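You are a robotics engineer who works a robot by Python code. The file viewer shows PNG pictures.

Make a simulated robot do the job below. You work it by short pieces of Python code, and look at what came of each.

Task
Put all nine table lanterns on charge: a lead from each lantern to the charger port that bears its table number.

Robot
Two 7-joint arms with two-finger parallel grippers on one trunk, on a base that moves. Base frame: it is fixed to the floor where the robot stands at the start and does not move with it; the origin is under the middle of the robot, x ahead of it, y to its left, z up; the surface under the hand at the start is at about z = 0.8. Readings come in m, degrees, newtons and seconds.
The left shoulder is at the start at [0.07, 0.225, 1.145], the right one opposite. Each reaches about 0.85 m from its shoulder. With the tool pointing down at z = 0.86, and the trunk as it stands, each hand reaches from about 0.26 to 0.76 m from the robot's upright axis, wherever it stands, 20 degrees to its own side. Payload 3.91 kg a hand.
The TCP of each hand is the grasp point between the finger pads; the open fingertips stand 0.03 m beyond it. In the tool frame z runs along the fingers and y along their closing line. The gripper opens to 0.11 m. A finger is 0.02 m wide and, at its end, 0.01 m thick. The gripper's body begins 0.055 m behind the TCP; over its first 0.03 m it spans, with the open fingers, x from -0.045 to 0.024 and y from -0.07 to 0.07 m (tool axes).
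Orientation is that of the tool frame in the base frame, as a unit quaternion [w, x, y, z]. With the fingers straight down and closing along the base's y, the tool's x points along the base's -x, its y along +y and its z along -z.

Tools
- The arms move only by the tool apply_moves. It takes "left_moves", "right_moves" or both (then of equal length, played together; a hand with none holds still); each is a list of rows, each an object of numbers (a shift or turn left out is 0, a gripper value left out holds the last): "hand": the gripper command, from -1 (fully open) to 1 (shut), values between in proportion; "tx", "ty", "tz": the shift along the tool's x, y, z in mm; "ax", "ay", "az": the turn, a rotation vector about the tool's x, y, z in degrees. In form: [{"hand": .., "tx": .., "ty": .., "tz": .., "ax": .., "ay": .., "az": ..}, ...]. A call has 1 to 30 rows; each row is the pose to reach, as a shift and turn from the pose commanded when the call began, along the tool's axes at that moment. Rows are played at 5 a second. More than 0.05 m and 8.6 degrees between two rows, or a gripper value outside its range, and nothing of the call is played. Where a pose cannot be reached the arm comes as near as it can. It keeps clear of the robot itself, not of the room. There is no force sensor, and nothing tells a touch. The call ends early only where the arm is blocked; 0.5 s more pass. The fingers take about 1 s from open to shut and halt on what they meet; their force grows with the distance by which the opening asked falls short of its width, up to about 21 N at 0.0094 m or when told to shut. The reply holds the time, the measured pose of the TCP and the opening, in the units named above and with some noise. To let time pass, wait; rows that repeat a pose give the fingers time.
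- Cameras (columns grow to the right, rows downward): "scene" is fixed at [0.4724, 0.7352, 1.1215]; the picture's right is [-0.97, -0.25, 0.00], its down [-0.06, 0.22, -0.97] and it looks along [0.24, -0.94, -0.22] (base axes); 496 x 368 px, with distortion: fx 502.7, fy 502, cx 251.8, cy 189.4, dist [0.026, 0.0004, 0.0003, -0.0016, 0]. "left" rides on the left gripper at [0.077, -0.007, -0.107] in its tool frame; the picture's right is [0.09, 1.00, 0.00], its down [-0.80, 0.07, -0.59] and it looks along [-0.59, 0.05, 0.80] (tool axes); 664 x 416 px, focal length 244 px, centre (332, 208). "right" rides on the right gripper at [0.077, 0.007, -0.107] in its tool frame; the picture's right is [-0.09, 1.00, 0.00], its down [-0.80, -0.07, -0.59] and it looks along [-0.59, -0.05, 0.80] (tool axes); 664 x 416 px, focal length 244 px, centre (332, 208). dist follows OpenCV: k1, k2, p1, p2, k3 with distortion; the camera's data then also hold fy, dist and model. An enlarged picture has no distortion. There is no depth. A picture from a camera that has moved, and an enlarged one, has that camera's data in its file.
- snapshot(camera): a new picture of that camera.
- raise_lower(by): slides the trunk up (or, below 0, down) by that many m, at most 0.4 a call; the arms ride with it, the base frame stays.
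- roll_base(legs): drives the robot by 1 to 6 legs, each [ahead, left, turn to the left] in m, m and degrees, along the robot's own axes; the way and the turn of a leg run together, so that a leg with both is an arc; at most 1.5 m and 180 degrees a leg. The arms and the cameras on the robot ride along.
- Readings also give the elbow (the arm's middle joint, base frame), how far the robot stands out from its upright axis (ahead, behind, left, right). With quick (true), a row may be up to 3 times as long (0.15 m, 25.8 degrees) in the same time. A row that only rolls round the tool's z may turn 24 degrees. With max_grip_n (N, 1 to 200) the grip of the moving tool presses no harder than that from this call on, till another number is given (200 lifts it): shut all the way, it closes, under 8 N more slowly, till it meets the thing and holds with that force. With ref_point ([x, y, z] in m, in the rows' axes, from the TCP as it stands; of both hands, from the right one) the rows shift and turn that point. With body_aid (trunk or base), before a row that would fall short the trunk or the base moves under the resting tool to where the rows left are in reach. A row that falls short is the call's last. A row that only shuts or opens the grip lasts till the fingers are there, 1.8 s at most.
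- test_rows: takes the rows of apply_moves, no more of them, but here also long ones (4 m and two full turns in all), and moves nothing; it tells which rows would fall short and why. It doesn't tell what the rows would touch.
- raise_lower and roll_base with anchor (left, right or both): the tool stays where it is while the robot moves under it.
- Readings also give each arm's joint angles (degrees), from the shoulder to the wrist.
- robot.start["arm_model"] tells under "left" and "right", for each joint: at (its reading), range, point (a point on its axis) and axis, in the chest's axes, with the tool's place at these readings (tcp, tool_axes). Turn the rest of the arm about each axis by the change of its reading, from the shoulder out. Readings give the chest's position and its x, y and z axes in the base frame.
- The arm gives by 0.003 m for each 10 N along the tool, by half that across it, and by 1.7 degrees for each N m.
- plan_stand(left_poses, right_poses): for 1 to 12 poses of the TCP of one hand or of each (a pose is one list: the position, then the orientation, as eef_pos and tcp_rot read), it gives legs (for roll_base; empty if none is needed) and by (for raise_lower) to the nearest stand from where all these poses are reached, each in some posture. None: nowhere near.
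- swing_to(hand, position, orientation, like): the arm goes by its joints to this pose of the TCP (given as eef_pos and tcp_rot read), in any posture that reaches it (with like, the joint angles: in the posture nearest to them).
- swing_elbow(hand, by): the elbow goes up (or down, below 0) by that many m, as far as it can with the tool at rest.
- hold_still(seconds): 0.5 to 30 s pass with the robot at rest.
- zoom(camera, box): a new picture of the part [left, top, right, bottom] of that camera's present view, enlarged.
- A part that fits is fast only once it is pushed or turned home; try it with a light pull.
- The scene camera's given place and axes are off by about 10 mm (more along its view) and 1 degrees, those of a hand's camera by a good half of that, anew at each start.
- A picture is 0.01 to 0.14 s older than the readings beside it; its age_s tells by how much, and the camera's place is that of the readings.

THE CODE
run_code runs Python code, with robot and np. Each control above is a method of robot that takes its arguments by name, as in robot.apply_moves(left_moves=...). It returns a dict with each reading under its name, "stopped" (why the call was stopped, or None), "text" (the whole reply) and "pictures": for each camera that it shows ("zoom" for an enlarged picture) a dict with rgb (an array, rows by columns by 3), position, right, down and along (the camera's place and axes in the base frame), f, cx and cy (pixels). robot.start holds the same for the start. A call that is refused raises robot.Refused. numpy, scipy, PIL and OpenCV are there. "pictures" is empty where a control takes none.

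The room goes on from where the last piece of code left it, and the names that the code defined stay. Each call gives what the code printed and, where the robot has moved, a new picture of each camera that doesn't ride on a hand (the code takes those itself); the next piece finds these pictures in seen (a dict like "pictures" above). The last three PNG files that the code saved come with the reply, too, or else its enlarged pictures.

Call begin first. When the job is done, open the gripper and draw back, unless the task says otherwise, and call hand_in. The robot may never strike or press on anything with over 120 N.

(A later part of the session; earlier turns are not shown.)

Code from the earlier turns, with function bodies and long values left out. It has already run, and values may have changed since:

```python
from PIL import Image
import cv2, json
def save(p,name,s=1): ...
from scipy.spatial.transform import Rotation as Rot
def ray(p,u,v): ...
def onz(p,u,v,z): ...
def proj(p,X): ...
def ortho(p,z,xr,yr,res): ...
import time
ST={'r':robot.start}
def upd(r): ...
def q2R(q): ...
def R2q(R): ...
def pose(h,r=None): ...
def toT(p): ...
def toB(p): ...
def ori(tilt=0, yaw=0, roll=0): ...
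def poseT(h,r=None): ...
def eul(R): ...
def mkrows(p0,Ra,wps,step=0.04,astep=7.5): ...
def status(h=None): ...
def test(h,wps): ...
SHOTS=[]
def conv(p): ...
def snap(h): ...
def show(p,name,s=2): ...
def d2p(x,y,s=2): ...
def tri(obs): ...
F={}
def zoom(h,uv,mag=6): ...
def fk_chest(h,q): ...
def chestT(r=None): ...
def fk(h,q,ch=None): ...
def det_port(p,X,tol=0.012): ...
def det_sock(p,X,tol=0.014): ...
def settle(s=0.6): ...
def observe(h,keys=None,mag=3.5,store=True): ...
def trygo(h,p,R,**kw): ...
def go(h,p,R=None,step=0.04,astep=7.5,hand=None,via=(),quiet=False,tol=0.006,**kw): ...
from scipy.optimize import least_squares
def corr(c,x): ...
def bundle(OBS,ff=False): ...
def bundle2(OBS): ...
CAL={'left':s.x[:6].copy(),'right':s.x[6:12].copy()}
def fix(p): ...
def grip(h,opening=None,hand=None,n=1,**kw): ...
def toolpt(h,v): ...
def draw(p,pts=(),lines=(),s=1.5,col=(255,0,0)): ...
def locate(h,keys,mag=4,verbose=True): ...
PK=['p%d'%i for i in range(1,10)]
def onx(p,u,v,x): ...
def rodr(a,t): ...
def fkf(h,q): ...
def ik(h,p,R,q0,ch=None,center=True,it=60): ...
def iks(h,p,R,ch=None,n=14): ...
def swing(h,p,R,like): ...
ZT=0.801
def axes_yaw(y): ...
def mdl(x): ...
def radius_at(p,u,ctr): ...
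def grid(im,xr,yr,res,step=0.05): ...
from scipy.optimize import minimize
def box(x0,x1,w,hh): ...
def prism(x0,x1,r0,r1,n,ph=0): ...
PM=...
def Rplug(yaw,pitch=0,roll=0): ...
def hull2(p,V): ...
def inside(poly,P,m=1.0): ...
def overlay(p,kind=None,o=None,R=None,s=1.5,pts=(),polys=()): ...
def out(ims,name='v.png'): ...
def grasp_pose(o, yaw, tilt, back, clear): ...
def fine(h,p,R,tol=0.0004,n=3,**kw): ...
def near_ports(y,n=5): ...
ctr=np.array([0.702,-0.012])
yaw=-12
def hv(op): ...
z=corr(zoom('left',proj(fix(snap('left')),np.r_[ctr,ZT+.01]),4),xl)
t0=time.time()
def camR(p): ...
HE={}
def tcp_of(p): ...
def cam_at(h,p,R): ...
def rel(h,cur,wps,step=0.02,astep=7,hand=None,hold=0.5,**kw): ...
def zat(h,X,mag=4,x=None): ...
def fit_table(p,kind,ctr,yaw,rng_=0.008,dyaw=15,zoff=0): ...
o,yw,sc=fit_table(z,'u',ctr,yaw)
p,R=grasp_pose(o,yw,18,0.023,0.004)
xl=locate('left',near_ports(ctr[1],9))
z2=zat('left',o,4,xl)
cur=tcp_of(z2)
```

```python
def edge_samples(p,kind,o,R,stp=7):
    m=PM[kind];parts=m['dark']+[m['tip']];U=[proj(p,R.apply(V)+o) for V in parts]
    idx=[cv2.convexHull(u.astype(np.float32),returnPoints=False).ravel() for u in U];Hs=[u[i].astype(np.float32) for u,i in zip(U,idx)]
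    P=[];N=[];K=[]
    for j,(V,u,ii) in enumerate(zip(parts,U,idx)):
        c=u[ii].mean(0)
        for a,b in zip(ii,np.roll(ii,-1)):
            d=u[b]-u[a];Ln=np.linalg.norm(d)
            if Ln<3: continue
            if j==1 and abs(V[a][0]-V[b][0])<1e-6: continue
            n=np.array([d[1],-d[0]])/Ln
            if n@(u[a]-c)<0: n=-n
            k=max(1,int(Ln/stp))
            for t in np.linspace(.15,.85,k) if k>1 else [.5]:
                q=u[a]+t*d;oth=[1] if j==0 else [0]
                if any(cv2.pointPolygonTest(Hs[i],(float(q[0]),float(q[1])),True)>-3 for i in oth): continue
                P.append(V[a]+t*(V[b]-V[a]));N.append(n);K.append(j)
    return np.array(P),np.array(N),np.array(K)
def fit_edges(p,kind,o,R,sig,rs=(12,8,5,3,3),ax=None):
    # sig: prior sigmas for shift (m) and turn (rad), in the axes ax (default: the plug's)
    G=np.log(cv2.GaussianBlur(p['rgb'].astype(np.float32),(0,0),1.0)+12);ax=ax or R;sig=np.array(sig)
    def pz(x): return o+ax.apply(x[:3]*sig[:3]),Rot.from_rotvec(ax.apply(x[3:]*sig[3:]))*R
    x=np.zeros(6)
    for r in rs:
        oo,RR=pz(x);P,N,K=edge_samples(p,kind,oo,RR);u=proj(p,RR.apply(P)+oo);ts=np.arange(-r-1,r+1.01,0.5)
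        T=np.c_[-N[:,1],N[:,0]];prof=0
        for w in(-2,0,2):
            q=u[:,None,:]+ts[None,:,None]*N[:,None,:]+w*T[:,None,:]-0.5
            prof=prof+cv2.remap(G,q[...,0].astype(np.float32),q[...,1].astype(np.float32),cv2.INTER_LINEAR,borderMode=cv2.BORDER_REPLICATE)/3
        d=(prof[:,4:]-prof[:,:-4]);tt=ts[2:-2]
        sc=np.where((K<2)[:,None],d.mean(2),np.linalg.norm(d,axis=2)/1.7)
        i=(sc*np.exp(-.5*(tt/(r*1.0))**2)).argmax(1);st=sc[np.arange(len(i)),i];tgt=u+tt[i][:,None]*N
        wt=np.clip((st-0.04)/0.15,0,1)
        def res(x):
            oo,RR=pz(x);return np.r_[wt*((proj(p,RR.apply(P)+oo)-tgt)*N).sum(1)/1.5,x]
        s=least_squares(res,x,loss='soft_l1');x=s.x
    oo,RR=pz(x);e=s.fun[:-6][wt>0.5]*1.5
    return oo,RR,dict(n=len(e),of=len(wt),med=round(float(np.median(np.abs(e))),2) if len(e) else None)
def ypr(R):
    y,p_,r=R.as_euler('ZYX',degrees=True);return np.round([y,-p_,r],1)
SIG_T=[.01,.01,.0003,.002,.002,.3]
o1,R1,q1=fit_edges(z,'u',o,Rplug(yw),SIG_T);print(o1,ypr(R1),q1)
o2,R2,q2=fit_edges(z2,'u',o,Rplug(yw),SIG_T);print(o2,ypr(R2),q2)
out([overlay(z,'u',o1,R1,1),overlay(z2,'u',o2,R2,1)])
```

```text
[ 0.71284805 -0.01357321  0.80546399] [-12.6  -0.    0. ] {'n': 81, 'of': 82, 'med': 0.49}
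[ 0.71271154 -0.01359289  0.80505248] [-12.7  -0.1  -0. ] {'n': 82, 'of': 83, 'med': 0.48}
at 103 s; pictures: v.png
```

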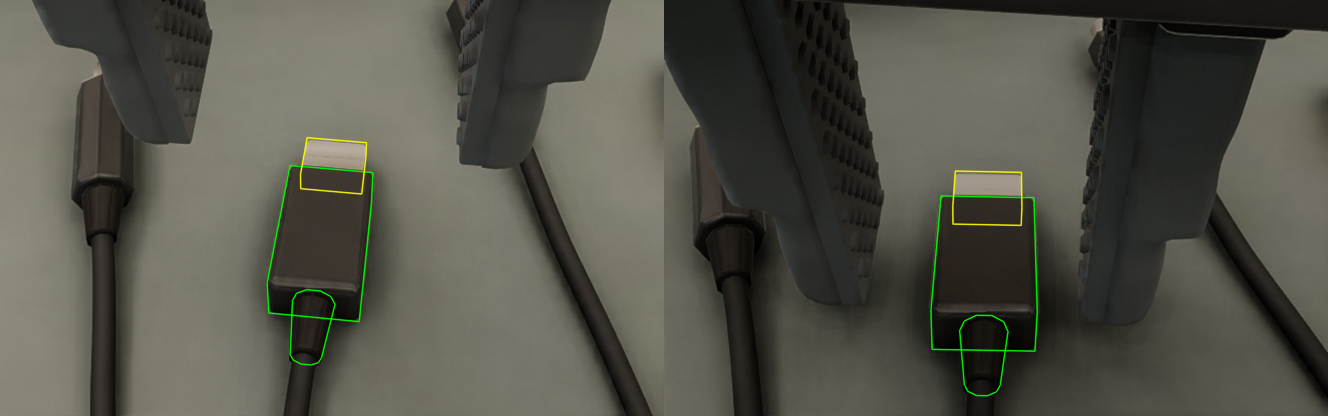

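```python
p,R=grasp_pose(o2,ypr(R2)[0],18,0.023,0.001)
rel('left',cur,[(p,R)],step=0.002)
status('left')
print(grip('left',hand=1));settle();status('left')
def in_tool(z,o,R):
    p,Rt=tcp_of(z);return Rt.inv().apply(o-p),Rt.inv()*R
def from_tool(z,g):
    p,Rt=tcp_of(z);return p+Rt.apply(g[0]),Rt*g[1]
SIG_H=[.002,.001,.001,.02,.06,.02]
z3=zat('left',o2+[-.01,0,0],6,xl);o3,R3,q=fit_edges(z3,'u',o2,R2,SIG_H);g3=in_tool(z3,o3,R3);print(o3,ypr(R3),q,g3[0])
cur=poseT('left');rel('left',cur,[(cur[0]+[0,0,.02],cur[1])],step=0.005)
z4=zat('left',toolpt('left',g3[0])+[-.01,0,0],6);o4,R4,q=fit_edges(z4,'u',*from_tool(z4,g3),SIG_H);g4=in_tool(z4,o4,R4);print(o4,ypr(R4),q,g4[0]);status('left')
out([overlay(z3,'u',o3,R3,1),overlay(z4,'u',o4,R4,1)])
```

```text
left [ 0.6893 -0.0074  0.8329] [ 17.95 -12.84   0.08] open 0.0321 j [73.9, 8.5, -105.0, 66.8, -54.4, -20.7, 132.6] elb [0.488 0.252 1.199]
0.016
left [ 0.6909 -0.0069  0.8335] [ 17.95 -12.84   0.08] open 0.016 j [73.9, 8.4, -105.0, 66.5, -54.5, -20.6, 132.6] elb [0.485 0.251 1.197]
[ 0.71264025 -0.01163252  0.80439937] [-11.7  -2.7   0.5] {'n': 110, 'of': 127, 'med': 0.92} [-0.01125647  0.00085031  0.03304415]
[ 0.71197886 -0.0112591   0.8260203 ] [-11.8  -2.9   0.6] {'n': 111, 'of': 127, 'med': 0.8} [-0.01108746  0.00077617  0.03277714]
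left [ 0.6901 -0.009   0.854 ] [ 17.95 -12.84   0.08] open 0.016 j [76.7, 9.3, -105.0, 69.7, -56.7, -19.8, 135.2] elb [0.49  0.255 1.211]
at 108 s; pictures: scene, v.png
```

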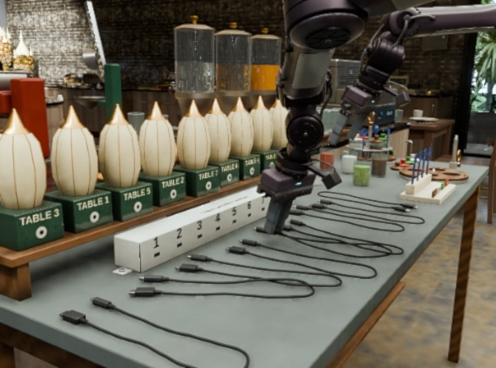

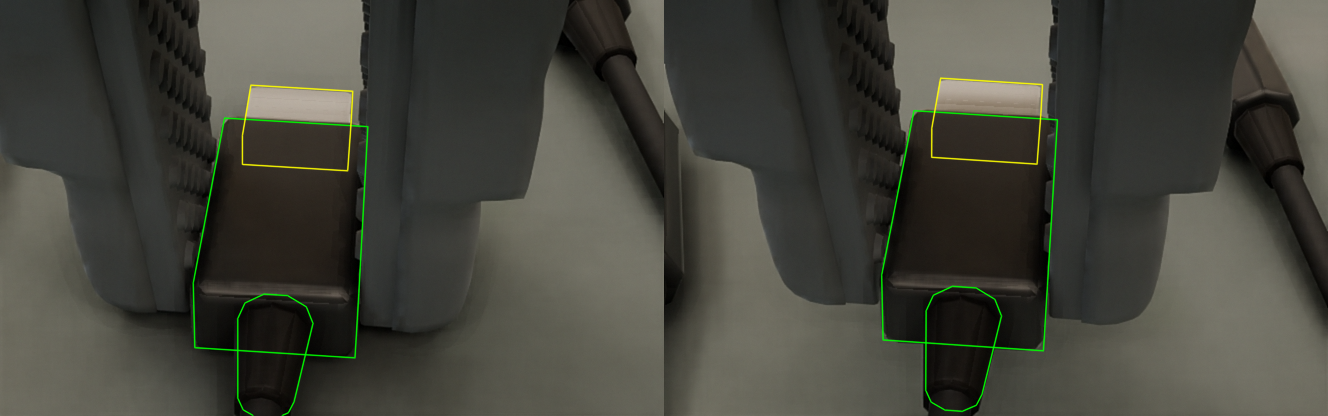

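```python
def cbox(x0,x1,w,hh,c):
    V=[]
    for x,sx in((x0,-1),(x1,1)):
        for y in(-1,1):
            for zz in(-1,1):
                V+=[[x,y*(w/2-c),zz*(hh/2-c)],[x+sx*c,y*w/2,zz*(hh/2-c)],[x+sx*c,y*(w/2-c),zz*hh/2]]
    return np.array(V)
PM['u']['dark'][0]=cbox(.0002,-.0262,.016,.009,.0007)
SIG_H=[.002,.001,.0006,.01,.04,.02]
for zz in(z,z2,z3):
    a_,b_,q=fit_edges(zz,'u',o2*[1,1,0]+[0,0,ZT+.0045],R2,SIG_H);print(a_,ypr(b_),q)
g=in_tool(z3,a_,b_);o4,R4,q=fit_edges(z4,'u',*from_tool(z4,g),[.001,.001,.0003,.01,.02,.02]);g=in_tool(z4,o4,R4);print(o4,ypr(R4),q,g[0])
def tool_for(g,o,R):
    Rt=R*g[1].inv();return o-Rt.apply(g[0]),Rt
def portpoly(X,w=.0066,hh=.0029): return X+np.array([[0,w,hh],[0,-w,hh],[0,-w,-hh],[0,w,-hh]])
Rg=ori(18,0)*g[1];print(ypr(Rg))
tgt=F['p5']-[.0095+.008,0,0];p,R=tool_for(g,tgt,Rg)
cur=poseT('left');rel('left',cur,[(p+[-.015,0,.004],R),(p,R)],step=0.01);status('left')
xl=locate('left',PK);z5=zat('left',F['p5']-[.012,0,0],6,xl);o5,R5=from_tool(z5,g);print(o5-F['p5'],ypr(R5))
sc_=snap('scene');zs=zoom('scene',proj(sc_,F['p5']),6)
out([overlay(z5,'u',o5,R5,1.3,polys=[portpoly(F['p5'])]),overlay(zs,s=1.3,polys=[portpoly(F['p5'])])])
```

```text
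[ 0.71211052 -0.01346806  0.80628921] [-12.5  -1.5   0.2] {'n': 80, 'of': 81, 'med': 0.5}
[ 0.71186698 -0.01341766  0.80571482] [-12.7  -1.5   0. ] {'n': 81, 'of': 82, 'med': 0.49}
[ 0.71188935 -0.01157091  0.8052275 ] [-11.6  -4.7   0.2] {'n': 105, 'of': 127, 'med': 0.84}
[ 0.71074534 -0.01125074  0.82717069] [-12.2  -3.2   0.1] {'n': 112, 'of': 128, 'med': 1.21} [-0.01029785  0.00051279  0.03131011]
[ 0.6 -3.3 -0. ]
left [ 0.7679 -0.0287  0.8474] [18.   -0.02  0.19] open 0.016 j [73.2, -10.4, -102.6, 30.1, -57.3, -12.5, 130.7] elb [0.48  0.152 1.196]
loc ['p7', 'p8', 'p6', 'p3', 'p4', 'p1', 'p2'] [-0.68  0.71 -1.3  -0.03 -0.05  0.02] rms 0.24
[-0.01562833  0.00009346 -0.00025013] [ 0.6 -3.2  0.2]
at 110 s; pictures: scene, v.png
```

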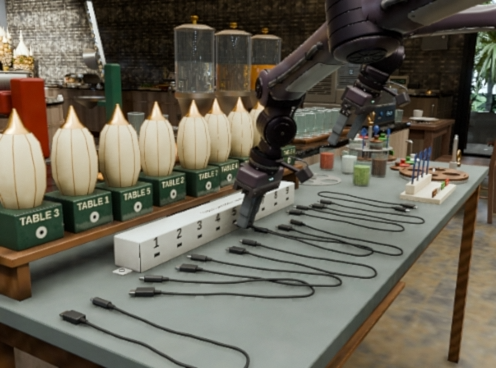

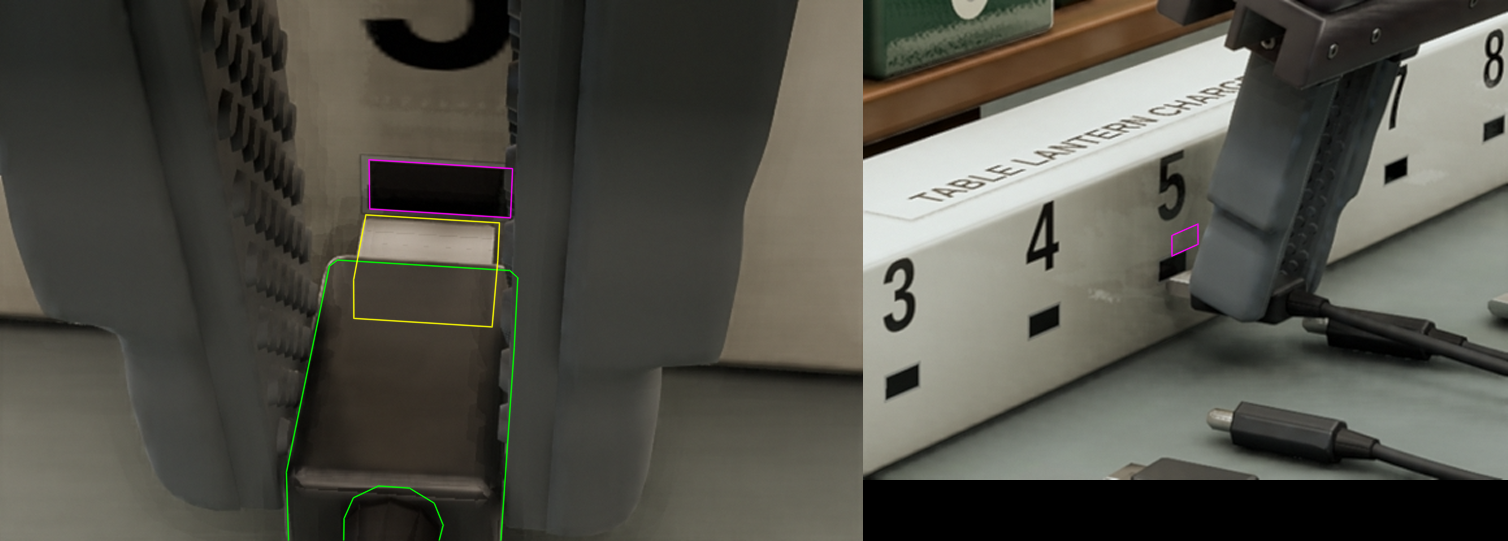

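```python
CAL['scene']=np.zeros(6);SO=[]
for it in range(2):
    SO=[]
    for k in(['p1','p3','p4','p7','p8','s3','s1','s5','s2','s7'] if it==0 else list(F)):
        zz=zoom('scene',proj(fix(sc_),F[k]),6);d=(det_port if k[0]=='p' else det_sock)(fix(zz),F[k],tol=0.016 if it==0 else 0.003)
        if d is not None: SO.append((k,zz,d[1]))
    s=least_squares(lambda x:np.r_[np.ravel([proj(corr(zz,x),F[k])-uv for k,zz,uv in SO]),x/.03],np.zeros(6),x_scale=.001,loss='soft_l1')
    CAL['scene']=s.x;print([k for k,_,_ in SO],s.x.round(4),s.fun[:-6].round(1))
zs=fix(zoom('scene',proj(fix(sc_),F['p5']),6))
gB=in_tool(z3,o3*[1,1,0]+[0,0,ZT+.0045],Rplug(-12.4))
im=overlay(zs,'u',o5,R5,4,polys=[portpoly(F['p5'])])
out([im[550:1250,700:1700]])
```

```text
['p1', 'p3', 'p4', 'p7', 'p8', 's3', 's1', 's5', 's2', 's7'] [ 0.0083 -0.0076  0.0131 -0.0004 -0.0062 -0.0185] [-0.   0.1 -0.2 -0.2  0.3  0.1  0.1 -0.  -0.2 -0.  -0.   0.   0.  -0.   0.  -0.1  0.1  0.1 -0.1  0.1]
['p1', 'p2', 'p3', 'p4', 'p5', 'p7', 'p8', 'p9', 's1', 's5', 's4', 's3', 's7', 's2', 's8'] [ 0.0076 -0.008   0.0132 -0.0008 -0.0056 -0.0188] [-0.4 -0.  -0.  -0.2  0.3  0.1  0.2  0.   0.1  0.2 -0.1 -0.1  0.   0.1  0.   0.1  0.   0.   0.1 -0.2 -0.2 -0.4  0.2  0.3 -0.2  0.1 -0.2 -0.3  0.1  0.3]
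at 110 s; pictures: v.png
```

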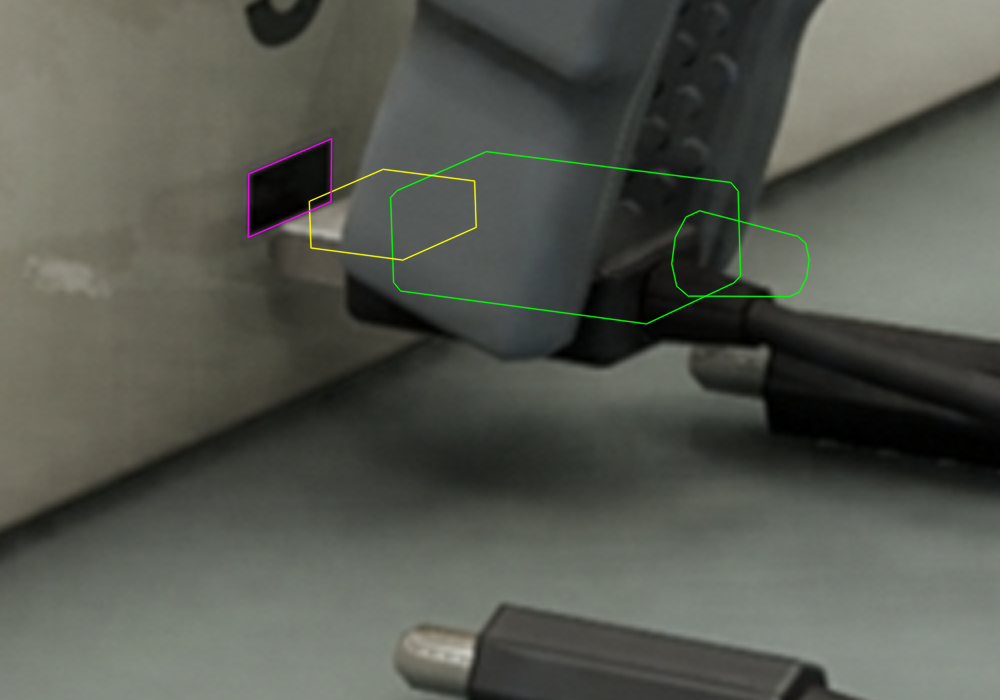

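```python
X=np.array([0.730,0.056,ZT+.003])
za=zat('left',X,4,xl);zb=fix(zoom('scene',proj(fix(sc_),X),6))
oD=np.array([0.739,0.078,ZT+.0045]);oa,Ra_,q=fit_edges(za,'u',oD,Rplug(2),SIG_T,rs=(20,12,8,5,3));print(oa,ypr(Ra_),q)
out([overlay(za,'u',oa,Ra_,1.6)],'v.png');out([overlay(zb,'u',oa,Ra_,2.5)],'w.png')
```

```text
[0.73722342 0.07650508 0.8074245 ] [ 3.7  0.  -0. ] {'n': 123, 'of': 171, 'med': 0.11}
at 110 s; pictures: v.png, w.png
```

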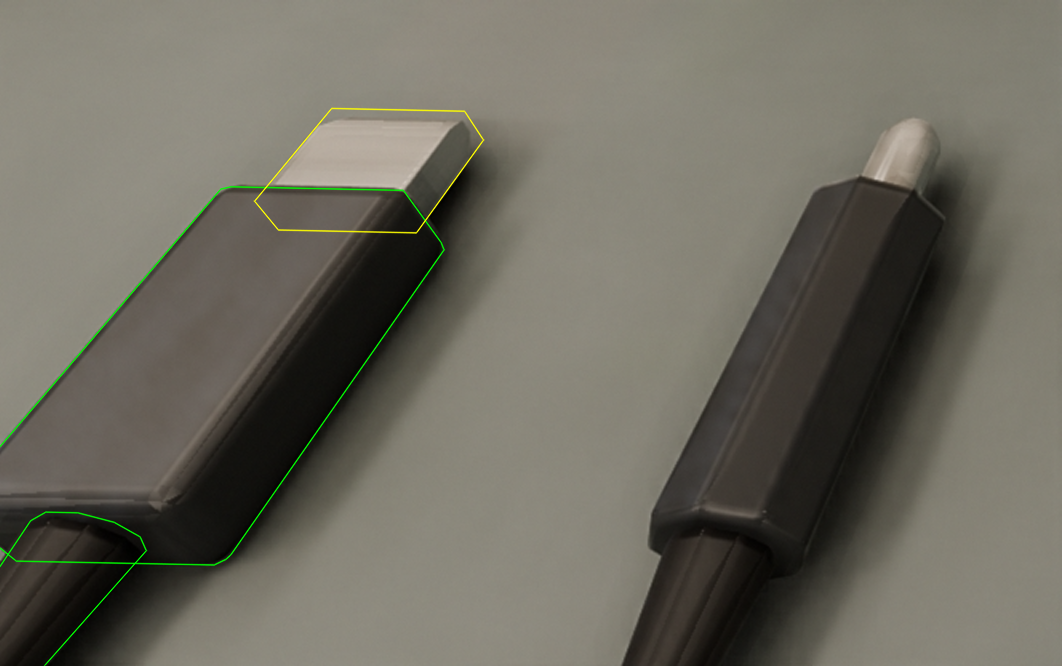

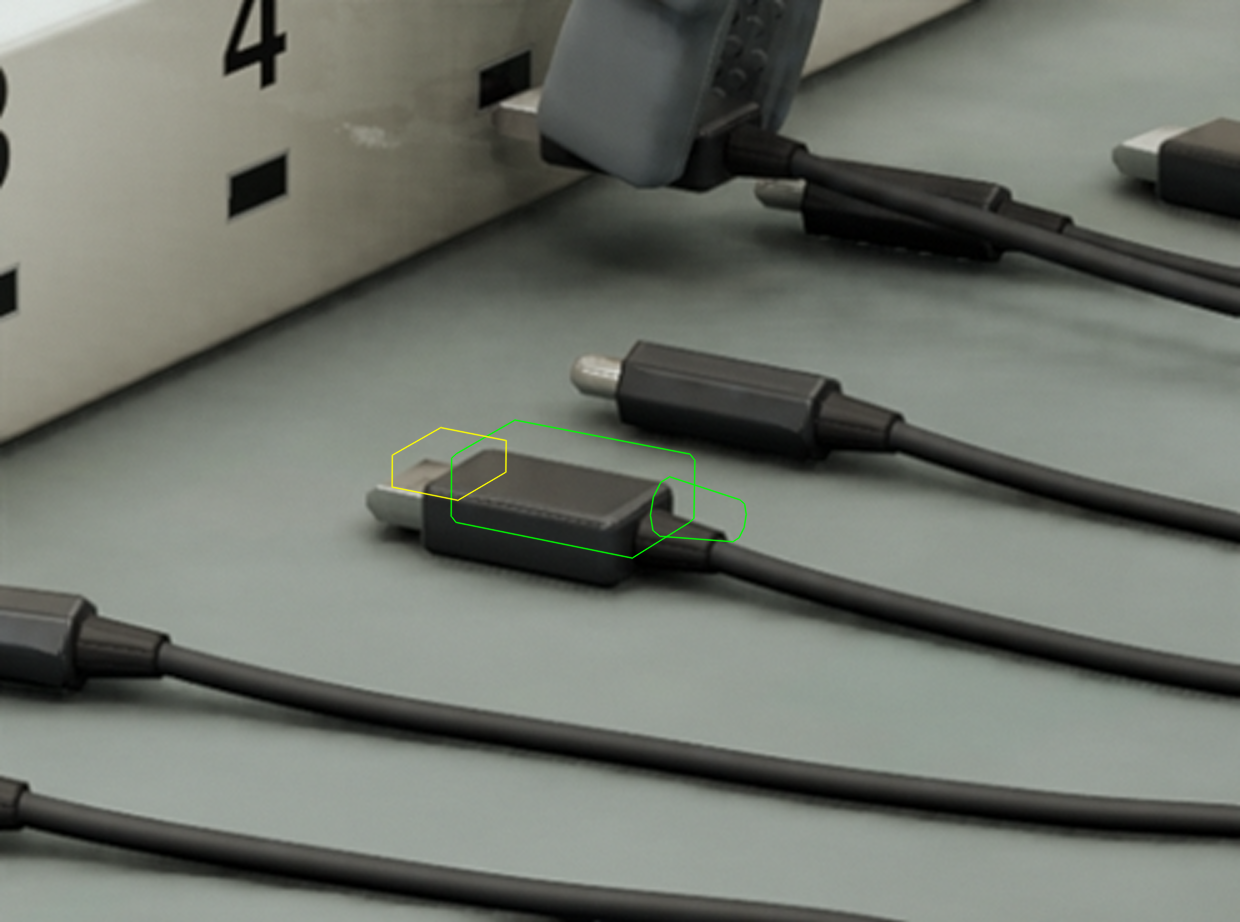

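```python
def shape(kind,d):
    d=np.asarray(d)/1000
    if kind=='u':
        Lb,W,H,Lt,Wt,Ht,tl,tw,th,Lr,r0,r1=d
        return [cbox(0,-Lb,W,H,.0008),prism(-Lb,-Lb-Lr,r0,r1,10),np.vstack([box(0,Lt-tl,Wt,Ht),box(Lt,Lt,Wt-2*tw,Ht-2*th)[:4]])]
    Lb,r,Lt,rp,Lr,r0,r1=d
    return [np.vstack([prism(0,-Lb+.001,r,r,6),prism(-Lb,-Lb,r-.001,r-.001,6)[:6]]),prism(-Lb,-Lb-Lr,r0,r1,10),np.vstack([prism(0,Lt-rp,rp,rp,12),prism(Lt-.5*rp,Lt-.13*rp,.866*rp,.5*rp,12),[[Lt,0,0]]])]
def samples(p,parts,o,R,stp=6,occ=()):
    U=[proj(p,R.apply(V)+o) for V in parts]
    idx=[cv2.convexHull(u.astype(np.float32),returnPoints=False).ravel() for u in U];Hs=[u[i].astype(np.float32) for u,i in zip(U,idx)]
    off=np.cumsum([0]+[len(V) for V in parts]);S=[];N=[];H,W=p['rgb'].shape[:2]
    for j,(V,u,ii) in enumerate(zip(parts,U,idx)):
        c=u[ii].mean(0)
        for a,b in zip(ii,np.roll(ii,-1)):
            d=u[b]-u[a];Ln=np.linalg.norm(d)
            if Ln<2: continue
            if j==1 and abs(V[a][0]-V[b][0])<1e-6: continue
            n=np.array([d[1],-d[0]])/Ln
            if n@(u[a]-c)<0: n=-n
            k=max(1,int(Ln/stp))
            for t in np.linspace(.12,.88,k) if k>1 else [.5]:
                q=u[a]+t*d;qq=(float(q[0]),float(q[1]))
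                if not(4<q[0]<W-4 and 4<q[1]<H-4): continue
                if cv2.pointPolygonTest(Hs[1 if j==0 else 0],qq,True)>-2: continue
                if any(cv2.pointPolygonTest(h_,qq,True)>-2 for h_ in occ): continue
                S.append((off[j]+a,off[j]+b,t,j));N.append(n)
    return np.array(S),np.array(N)
def search(G,u,N,K,r):
    ts=np.arange(-r-1,r+1.01,0.5);T=np.c_[-N[:,1],N[:,0]];prof=0
    for w in(-2,0,2):
        q=u[:,None,:]+ts[None,:,None]*N[:,None,:]+w*T[:,None,:]-0.5
        prof=prof+cv2.remap(G,q[...,0].astype(np.float32),q[...,1].astype(np.float32),cv2.INTER_LINEAR,borderMode=cv2.BORDER_REPLICATE)/3
    d=(prof[:,4:]-prof[:,:-4]);tt=ts[2:-2]
    sc=np.where((K<2)[:,None],d.mean(2),np.linalg.norm(d,axis=2)/1.7)
    i=(sc*np.exp(-.5*(tt/(r*1.0))**2)).argmax(1);st=sc[np.arange(len(i)),i]
    return u+tt[i][:,None]*N,np.clip((st-0.04)/0.15,0,1)
def logim(p): return 0.3*np.sqrt(cv2.GaussianBlur(p['rgb'].astype(np.float32),(0,0),1.0)+4)
def pts3(V,S): 
    a,b=S[:,0].astype(int),S[:,1].astype(int);return V[a]+S[:,2:3]*(V[b]-V[a])
def fit_shape(kind,d0,plugs,rs=(10,6,4,3,3)):
    # plugs: list of (views,o,yaw); all lie flat at one height
    nd=len(d0);x=np.r_[d0,plugs[0][1][2]*1000,np.ravel([[o[0]*1000,o[1]*1000,y] for _,o,y in plugs])];x0=x.copy()
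    def pz(x,i): q=x[nd+1+3*i:][:3];return np.array([q[0],q[1],x[nd]])/1000,Rplug(q[2])
    for r in rs:
        parts=shape(kind,x[:nd]);V=np.vstack(parts);D=[]
        for i,(vs,_,_) in enumerate(plugs):
            o,R=pz(x,i)
            for p in vs:
                S,N=samples(p,parts,o,R,stp=4 if p['cam']=='scene' else 8);tg,w=search(logim(p),proj(p,R.apply(pts3(V,S))+o),N,S[:,3],r);D.append((i,p,S,N,tg,w))
        def res(x):
            V=np.vstack(shape(kind,x[:nd]));e=[]
            for i,p,S,N,tg,w in D:
                o,R=pz(x,i);e.append(w*((proj(p,R.apply(pts3(V,S))+o)-tg)*N).sum(1))
            return np.r_[np.concatenate(e),(x-x0)[:nd]/1.0]
        s=least_squares(res,x,loss='soft_l1');x=s.x
    return x[:nd],[pz(x,i) for i in range(len(plugs))],np.median(np.abs(s.fun))
def setshape(kind,d):
    P=shape(kind,d);PM[kind].update(dark=P[:2],tip=P[2],d=np.array(d),Lt=(d[3] if kind=='u' else d[2])/1000)
dr=oa-za['position'];dr/=np.linalg.norm(dr);dr2=o1-z['position'];dr2/=np.linalg.norm(dr2)
du,ps,e=fit_shape('u',[26.8,16.6,9.2,9.5,12.3,4.6,2.5,.3,1.2,10,3.8,2.7],[([za,zb],oa+dr*0.0055,3.7),([z,z2],o1+dr2*.002,-12.6)])
print(du.round(2),[(o.round(4),ypr(R)) for o,R in ps],e);setshape('u',du)
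ob=np.array([0.742,0.031,0.8042])
db,pb,e=fit_shape('b',[26.8,6,9.5,2.8,10,3.8,2.7],[([za,zb],ob,3)],rs=(20,14,10,6,4,3,3))
print(db.round(2),[(o.round(4),ypr(R)) for o,R in pb],e);setshape('b',db)
out([overlay(za,'u',*ps[0],1),overlay(za,'b',*pb[0],1)],'v.png');out([overlay(zb,'u',*ps[0],3)[350:750,400:1150],overlay(zb,'b',*pb[0],3)[350:750,600:1150]],'w.png')
```

```text
[27.2  16.22  9.6   8.9  12.08  4.6   2.05  0.05  0.96 10.    4.05  2.66] [(array([0.7395, 0.0797, 0.8041]), array([ 3.6, -0. ,  0. ])), (array([ 0.7146, -0.0139,  0.8041]), array([-12.7,  -0. ,   0. ]))] 0.36245482258254597
[27.56  6.44 10.14  1.79 10.01  3.87  2.66] [(array([0.7428, 0.0323, 0.8046]), array([ 3.8, -0. ,  0. ]))] 0.44488000551656015
at 110 s; pictures: v.png, w.png
```

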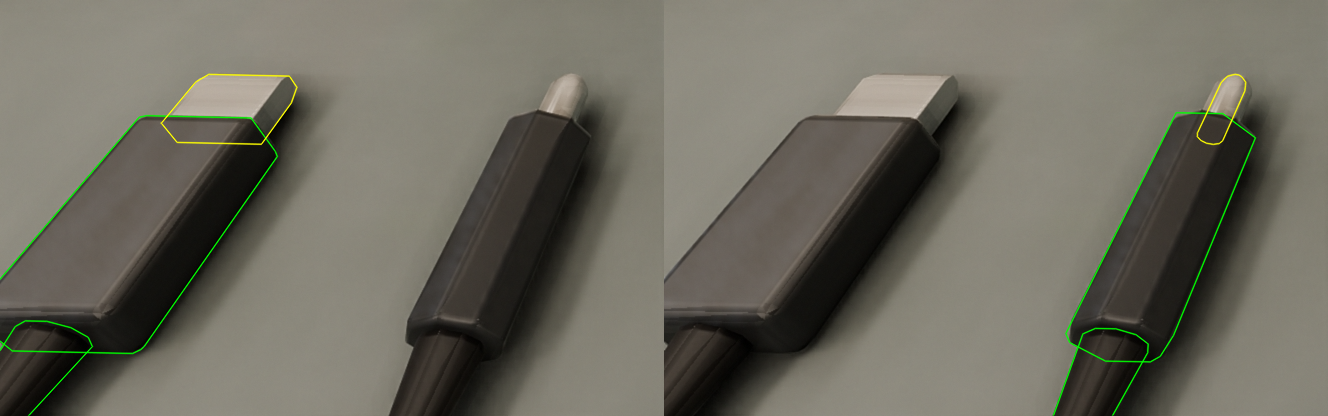

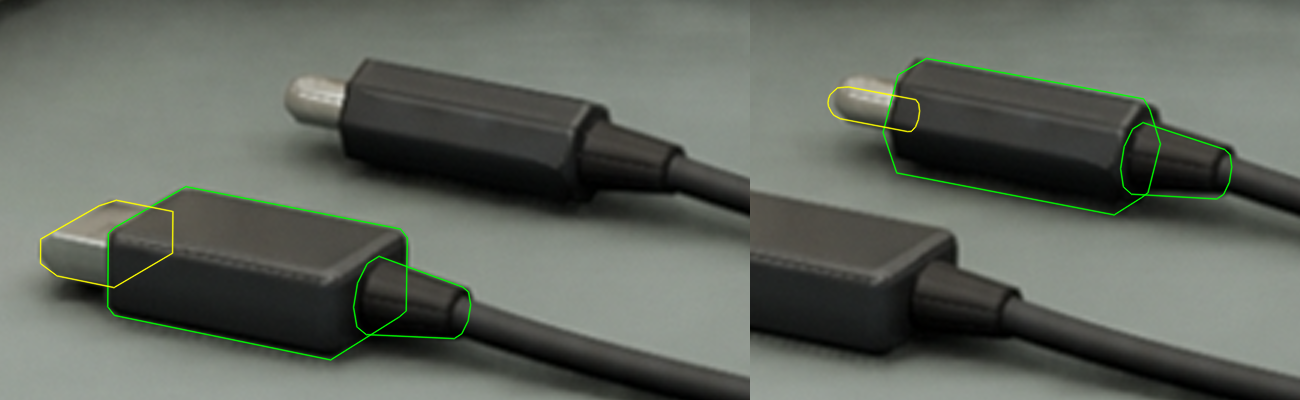

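```python
_shape=shape
def shape(kind,d):
    P=_shape(kind,d)
    if kind=='b': P[0]=Rot.from_euler('x',30,degrees=True).apply(P[0])
    return P
db,pb,e=fit_shape('b',[27.2,6,9.2,2.75,10,3.9,2.66],[([za,zb],np.array([0.7428,0.0323,0.8052]),3.8)],rs=(5,4,3,3))
print(db.round(2),[(o.round(4),ypr(R)) for o,R in pb],e);setshape('b',db)
ZT=0.7995;PM['u']['zc']=0.0046;PM['b']['zc']=pb[0][0][2]-ZT
def finger_hulls(p,h,tcp,op):
    Hs=[]
    for sg in(-1,1):
        V=np.array([[x*w,sg*(op/2+y),zz] for zz,w,t in((.031,.010,.0095),(.013,.012,.011)) for x in(-1,1) for y in(.0007,t)])
        V2=np.array([[x*w,sg*(op/2+y),zz] for zz,w,t in((.013,.012,.016),(-.04,.015,.02)) for x in(-1,1) for y in(.0007,t)])
        side=tcp[1].inv().apply(p['position']-tcp[0])[1]*sg
        if side>op/2: Hs+=[hull2(p,tcp[1].apply(v)+tcp[0]) for v in(V,V2)]
    return Hs
def fit_pose(views,kind,o,R,sig,rs=(10,6,4,3,3),occ=None,ax=None,notip=False):
    m=PM[kind];parts=m['dark']+[m['tip']];V=np.vstack(parts);ax=ax or R;sig=np.array(sig);Gs=[logim(p) for p in views]
    def pz(x): return o+ax.apply(x[:3]*sig[:3]),Rot.from_rotvec(ax.apply(x[3:]*sig[3:]))*R
    x=np.zeros(6)
    for r in rs:
        oo,RR=pz(x);D=[]
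        for i,(p,G) in enumerate(zip(views,Gs)):
            S,N=samples(p,parts,oo,RR,stp=3 if p['cam']=='scene' else 8,occ=occ[i] if occ else ())
            if notip and len(S): N=N[S[:,3]<2];S=S[S[:,3]<2]
            if len(S)==0: continue
            P=pts3(V,S);tg,w=search(G,proj(p,RR.apply(P)+oo),N,S[:,3],r if p['cam']!='scene' else max(2,r*.6));D.append((p,P,N,tg,w))
        def res(x):
            oo,RR=pz(x);return np.r_[np.concatenate([w*((proj(p,RR.apply(P)+oo)-tg)*N).sum(1)/(1.0 if p['cam']=='scene' else 2.0) for p,P,N,tg,w in D]),x]
        s=least_squares(res,x,loss='soft_l1');x=s.x
    oo,RR=pz(x)
    return oo,RR,[(int((w>.5).sum()),len(w),round(float(np.median(np.abs(((proj(p,RR.apply(P)+oo)-tg)*N).sum(1)))),1)) for p,P,N,tg,w in D]
def toolcorr(h,z): return tcp_of(z)
d5=o5-z5['position'];d5/=np.linalg.norm(d5)
oc=[finger_hulls(p_,'left',tcp_of(z5),.016) for p_ in(z5,zs)]
o6,R6,q=fit_pose([z5,zs],'u',o5+d5*.0045,Rplug(0),[.003,.002,.003,.02,.05,.02],occ=oc);print(o6-F['p5'],ypr(R6),q,in_tool(z5,o6,R6)[0])
o7,R7,q=fit_pose([z5],'u',o5+d5*.0045,Rplug(0),[.003,.002,.003,.02,.05,.02],occ=oc);print(o7-F['p5'],ypr(R7),q)
out([overlay(za,'b',*pb[0],1),overlay(zb,'b',*pb[0],3)[350:750,600:1150]],'w.png')
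out([overlay(z5,'u',o6,R6,1.2,polys=[portpoly(F['p5'])]),overlay(zs,'u',o6,R6,3,polys=[portpoly(F['p5'])])[430:930,600:1250]])
```

```text
[28.85  5.67  9.23  2.28 10.    3.76  2.63] [(array([0.7431, 0.0321, 0.805 ]), array([ 4., -0.,  0.]))] 0.509457294297862
[-0.01138163  0.00062102 -0.00326999] [ 0.7 -0.3  0.3] [(80, 89, 0.5), (41, 46, 0.5)] [-0.0133971   0.00103091  0.03550039]
[-0.01082787  0.00069911 -0.00379968] [ 0.7 -0.1  0.1] [(81, 89, 0.5)]
at 110 s; pictures: w.png, v.png
```

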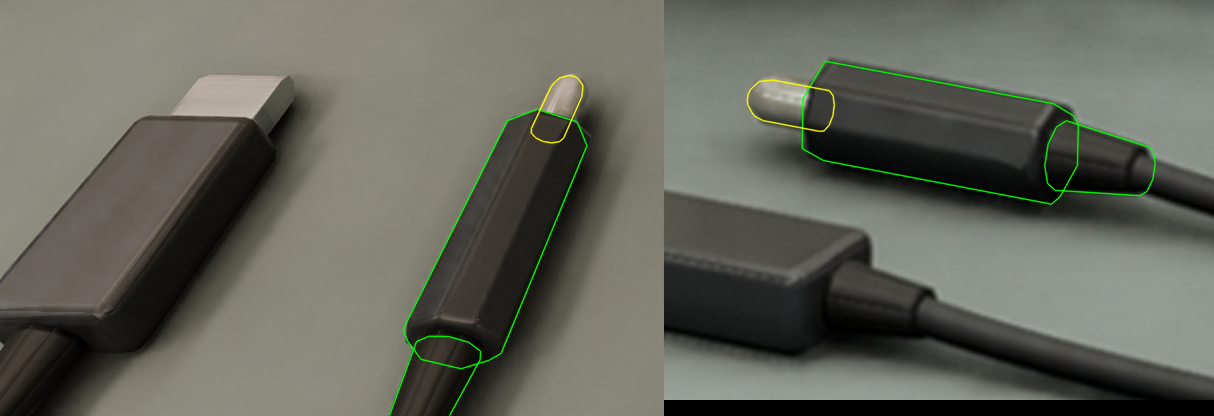

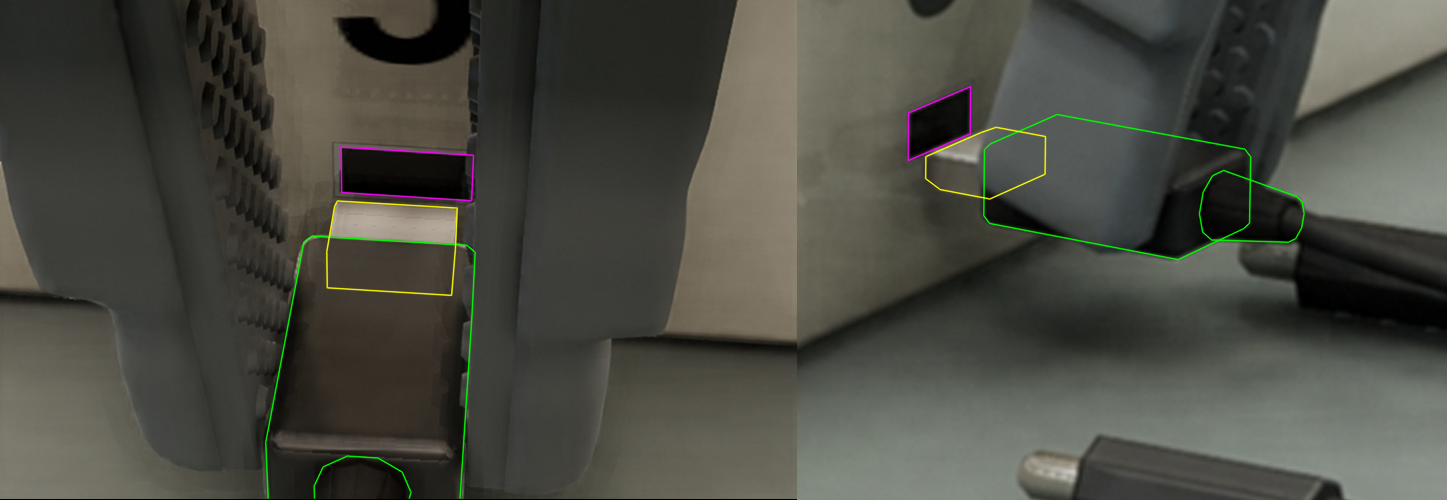

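```python
G={'left':in_tool(z5,o6,R6)};print(G['left'][0],ypr(ori(18)*G['left'][1]))
def locate2(h,keys,mag=3):
    # camera pose from ports/sockets, with the moved readings as a weak prior
    return locate(h,keys,mag,verbose=False)
def measure(h,kind,key,x=None,scene=True,sig=(.001,.0007,.001,.01,.02,.02),keys=None,update=True):
    if x is None: x=locate2(h,keys or PK)
    g=G[h];X=toolpt(h,g[0])
    z=zat(h,X+[-.008,0,0],6,x);o,R=from_tool(z,g);vs=[z];t=tcp_of(z);op=ST['r'][h+'_opening']
    if scene: vs.append(fix(zoom('scene',proj(fix(sc_),o),6)))
    oc=[finger_hulls(p_,h,t,op) for p_ in vs]
    o2,R2,q=fit_pose(vs,kind,o,R,sig,rs=(6,4,3,3),occ=oc);g2=in_tool(z,o2,R2)
    print('plug-%s mm'%key,((o2-F[key])*1000).round(1),'ypr',ypr(R2),'slip',((g2[0]-g[0])*1000).round(1),q)
    if update: G[h]=g2
    ims=[overlay(z,kind,o2,R2,1,polys=[portpoly(F[key])] if key[0]=='p' else [ring(F[key],.0035),ring(F[key],.0091)])]
    if scene:
        im=overlay(vs[1],kind,o2,R2,2.2);u=(proj(vs[1],o2)*2.2).astype(int);ims.append(im[max(0,u[1]-230):u[1]+186,max(0,u[0]-200):u[0]+350])
    return o2,R2,z,ims
def ring(X,r):
    t=np.linspace(0,2*np.pi,24,endpoint=False);return X+r*np.c_[0*t,np.cos(t),np.sin(t)]
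def shift(h,d,step=0.002,**kw):
    cur=poseT(h);rel(h,cur,[(cur[0]+np.asarray(d),cur[1])],step=step,**kw);return (poseT(h)[0]-cur[0])*1000
print(shift('left',[0,-.0006,.0033]))
o,R,zz,ims=measure('left','u','p5');out(ims,'v.png')
e=o-F['p5']
if abs(e[1])<.0006 and abs(e[2])<.0006:
    print(shift('left',[-.006-e[0],-e[1],-e[2]],step=.001))
    o,R,zz,ims=measure('left','u','p5');out(ims,'w.png')
```

```text
[-0.0133971   0.00103091  0.03550039] [ 0.8 -0.3  0.1]
[-1.76186681  0.30955667  3.8       ]
plug-p5 mm [-12.4   0.9   0.2] ypr [ 0.6 -0.3  0.3] slip [-0.2  0.   0.1] [(104, 112, 0.5), (39, 46, 0.5)]
at 112 s; pictures: scene, v.png
```

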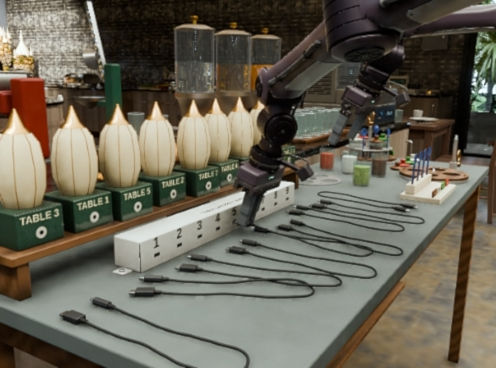

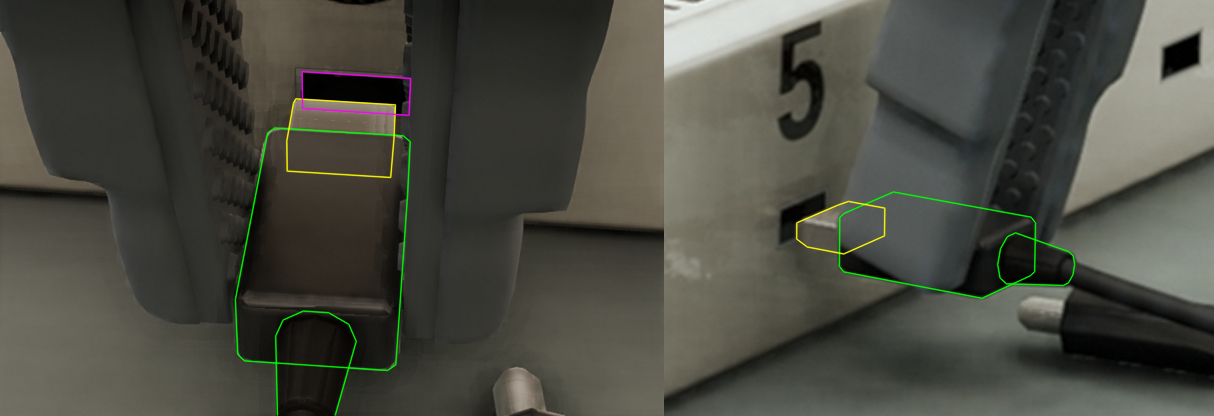

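```python
for i in range(4):
    e=o-F['p5']
    if abs(e[1])<.0004 and abs(e[2])<.0004: break
    print('cmd',(np.array([-.0115-e[0],-e[1],-e[2]])*1000).round(1),'read',shift('left',[-.0115-e[0],-e[1],-e[2]]).round(1))
    o,R,zz,ims=measure('left','u','p5');status('left')
out(ims,'v.png');e=o-F['p5']
if abs(e[1])<.0006 and abs(e[2])<.0006:
    print(shift('left',[-.005-e[0],-e[1],-e[2]],step=.001))
    o,R,zz,ims=measure('left','u','p5');out(ims,'w.png');status('left')
```

```text
cmd [ 0.9 -0.9 -0.2] read [ 0.9 -0.9 -1. ]
plug-p5 mm [-11.5   0.1   0.1] ypr [ 0.6 -0.3  0.3] slip [-0. -0.  0.] [(103, 111, 0.5), (43, 47, 0.5)]
left [ 0.767  -0.0293  0.8502] [18.   -0.02  0.19] open 0.016 j [73.6, -10.0, -102.3, 31.0, -57.8, -12.9, 131.1] elb [0.482 0.155 1.196]
[ 4.83681639 -0.12331737  0.2       ]
plug-p5 mm [-6.8 -0.3 -0.1] ypr [ 0.6 -1.7  0.4] slip [0.2 0.  0.2] [(104, 109, 0.5), (39, 44, 0.5)]
left [ 0.7719 -0.0294  0.8504] [17.75  0.12  0.25] open 0.016 j [73.1, -12.7, -102.6, 25.3, -57.6, -10.8, 128.6] elb [0.478 0.141 1.199]
at 115 s; pictures: scene, v.png, w.png
```

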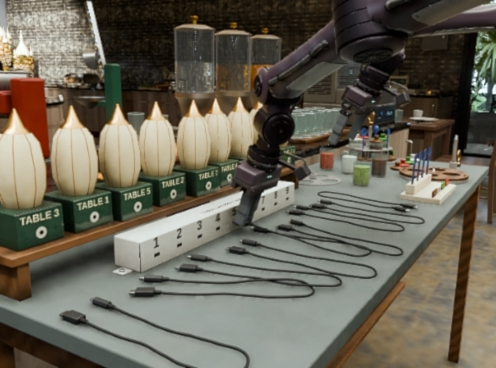

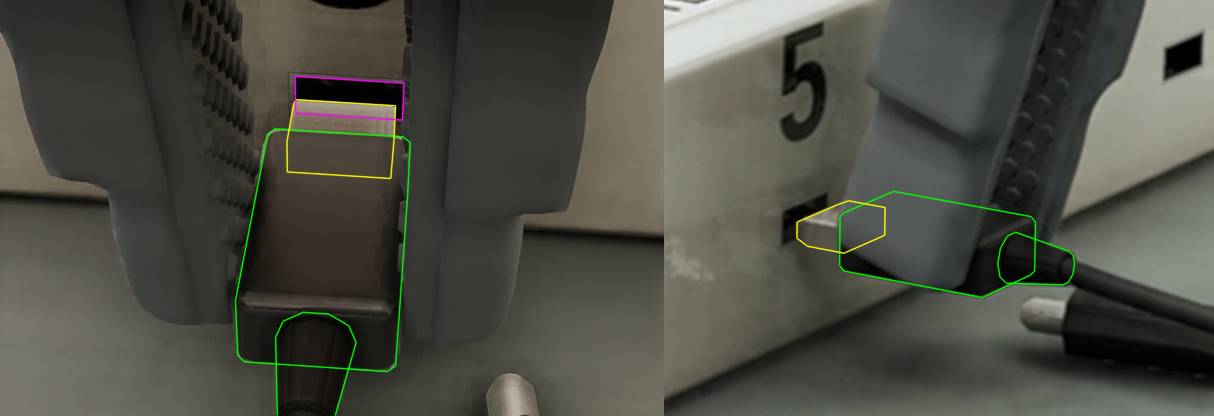

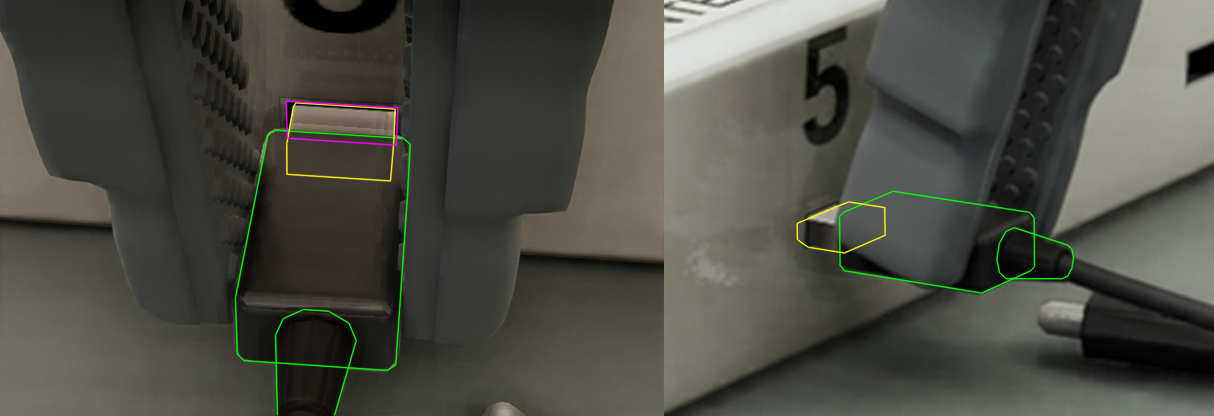

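```python
print(shift('left',[.0025,0,0],step=.001))
o,R,zz,ims=measure('left','u','p5');out(ims,'w.png');status('left')
```

```text
[2.27972268 0.05352086 1.2       ]
plug-p5 mm [-5.  -0.2  0.1] ypr [ 0.6 -1.   0.6] slip [-0.3  0.1 -0.1] [(101, 111, 0.5), (40, 46, 0.4)]
left [ 0.7742 -0.0294  0.8516] [17.41 -0.    0.22] open 0.016 j [72.9, -14.3, -102.8, 22.0, -57.6, -9.7, 127.3] elb [0.473 0.134 1.196]
at 116 s; pictures: scene, w.png
```

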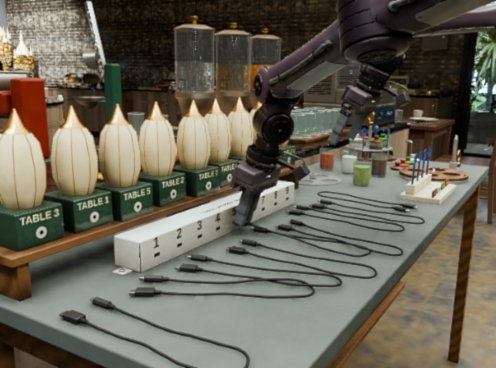

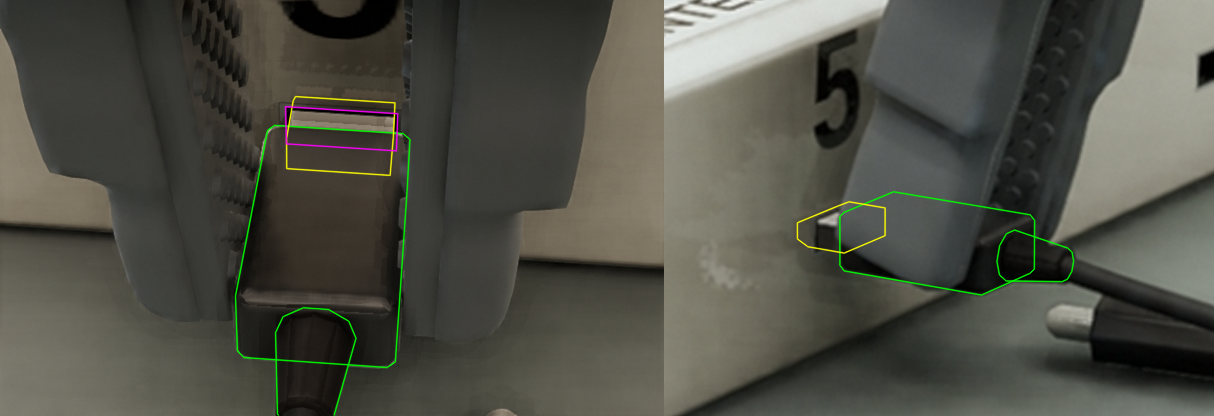

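```python
cur=poseT('left');print(test('left',[(cur[0]+[.008,0,0],cur[1])]))
print(shift('left',[.005,0,0],step=.001))
o,R,zz,ims=measure('left','u','p5');out(ims,'w.png');status('left')
```

```text
every row is in reach
[3.8130388  0.51062225 0.2       ]
plug-p5 mm [-0.1 -0.2  0.1] ypr [ 0.5 -0.7  0.9] slip [ 0.  -0.1 -0.1] [(86, 111, 0.5), (33, 44, 0.5)]
left [ 0.778  -0.0288  0.8518] [17.61 -0.09  0.38] open 0.016 j [71.9, -18.8, -103.6, 13.0, -57.1, -6.9, 123.8] elb [0.463 0.109 1.196]
at 118 s; pictures: scene, w.png
```

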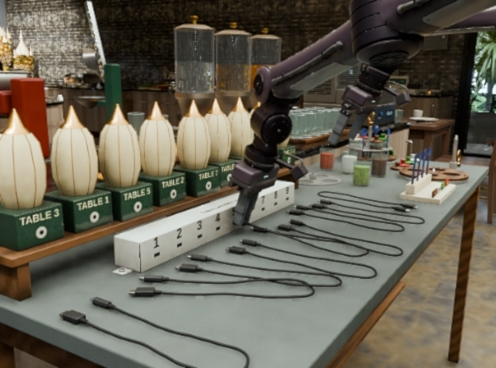

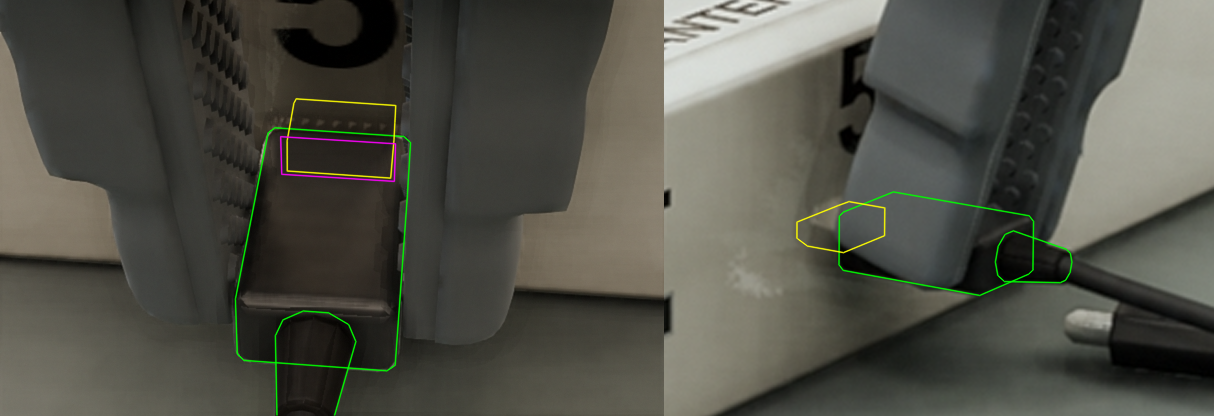

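```python
print(shift('left',[.0015,0,0],step=.001))
o,R,zz,ims=measure('left','u','p5');status('left')
print(shift('left',[-.003,0,0],step=.001))
o,R,zz,ims=measure('left','u','p5');status('left')
print(grip('left',hand=1,n=4,max_grip_n=2));settle()
print(shift('left',[-.003,0,0],step=.001))
o,R,zz,ims=measure('left','u','p5',sig=(.003,.0007,.001,.01,.02,.02));out(ims,'w.png');status('left')
```

```text
[-0.02856884  0.09583226  0.        ]
plug-p5 mm [-0.2 -0.2  0.2] ypr [ 0.3 -0.5  0.9] slip [ 0.  -0.  -0.1] [(85, 112, 0.5), (32, 43, 0.5)]
left [ 0.7779 -0.0288  0.8518] [17.74 -0.22  0.42] open 0.016 j [57.1, -8.2, -50.3, 30.9, -45.6, -54.5, 85.4] elb [0.456 0.167 1.135]
[-0.12440109  0.06726342 -0.1       ]
plug-p5 mm [-0.1 -0.3  0.2] ypr [ 0.2 -0.1  0.8] slip [-0.1 -0.1  0. ] [(77, 111, 0.6), (34, 44, 0.5)]
left [ 0.7778 -0.0287  0.8517] [18.   -0.14  0.21] open 0.016 j [56.5, -7.5, -50.6, 32.6, -45.8, -55.0, 86.3] elb [0.453 0.171 1.132]
0.0166
[-2.06129774 -1.13624453 -0.4       ]
plug-p5 mm [-0.2 -0.  -0.1] ypr [-0.   0.4  1. ] slip [-1.7 -0.   0.9] [(88, 110, 0.6), (32, 44, 0.6)]
left [ 0.7758 -0.0299  0.8513] [18.45 -0.01  0.25] open 0.0167 j [55.8, -6.8, -50.9, 34.6, -46.2, -55.5, 87.2] elb [0.452 0.175 1.128]
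at 126 s; pictures: scene, w.png
```

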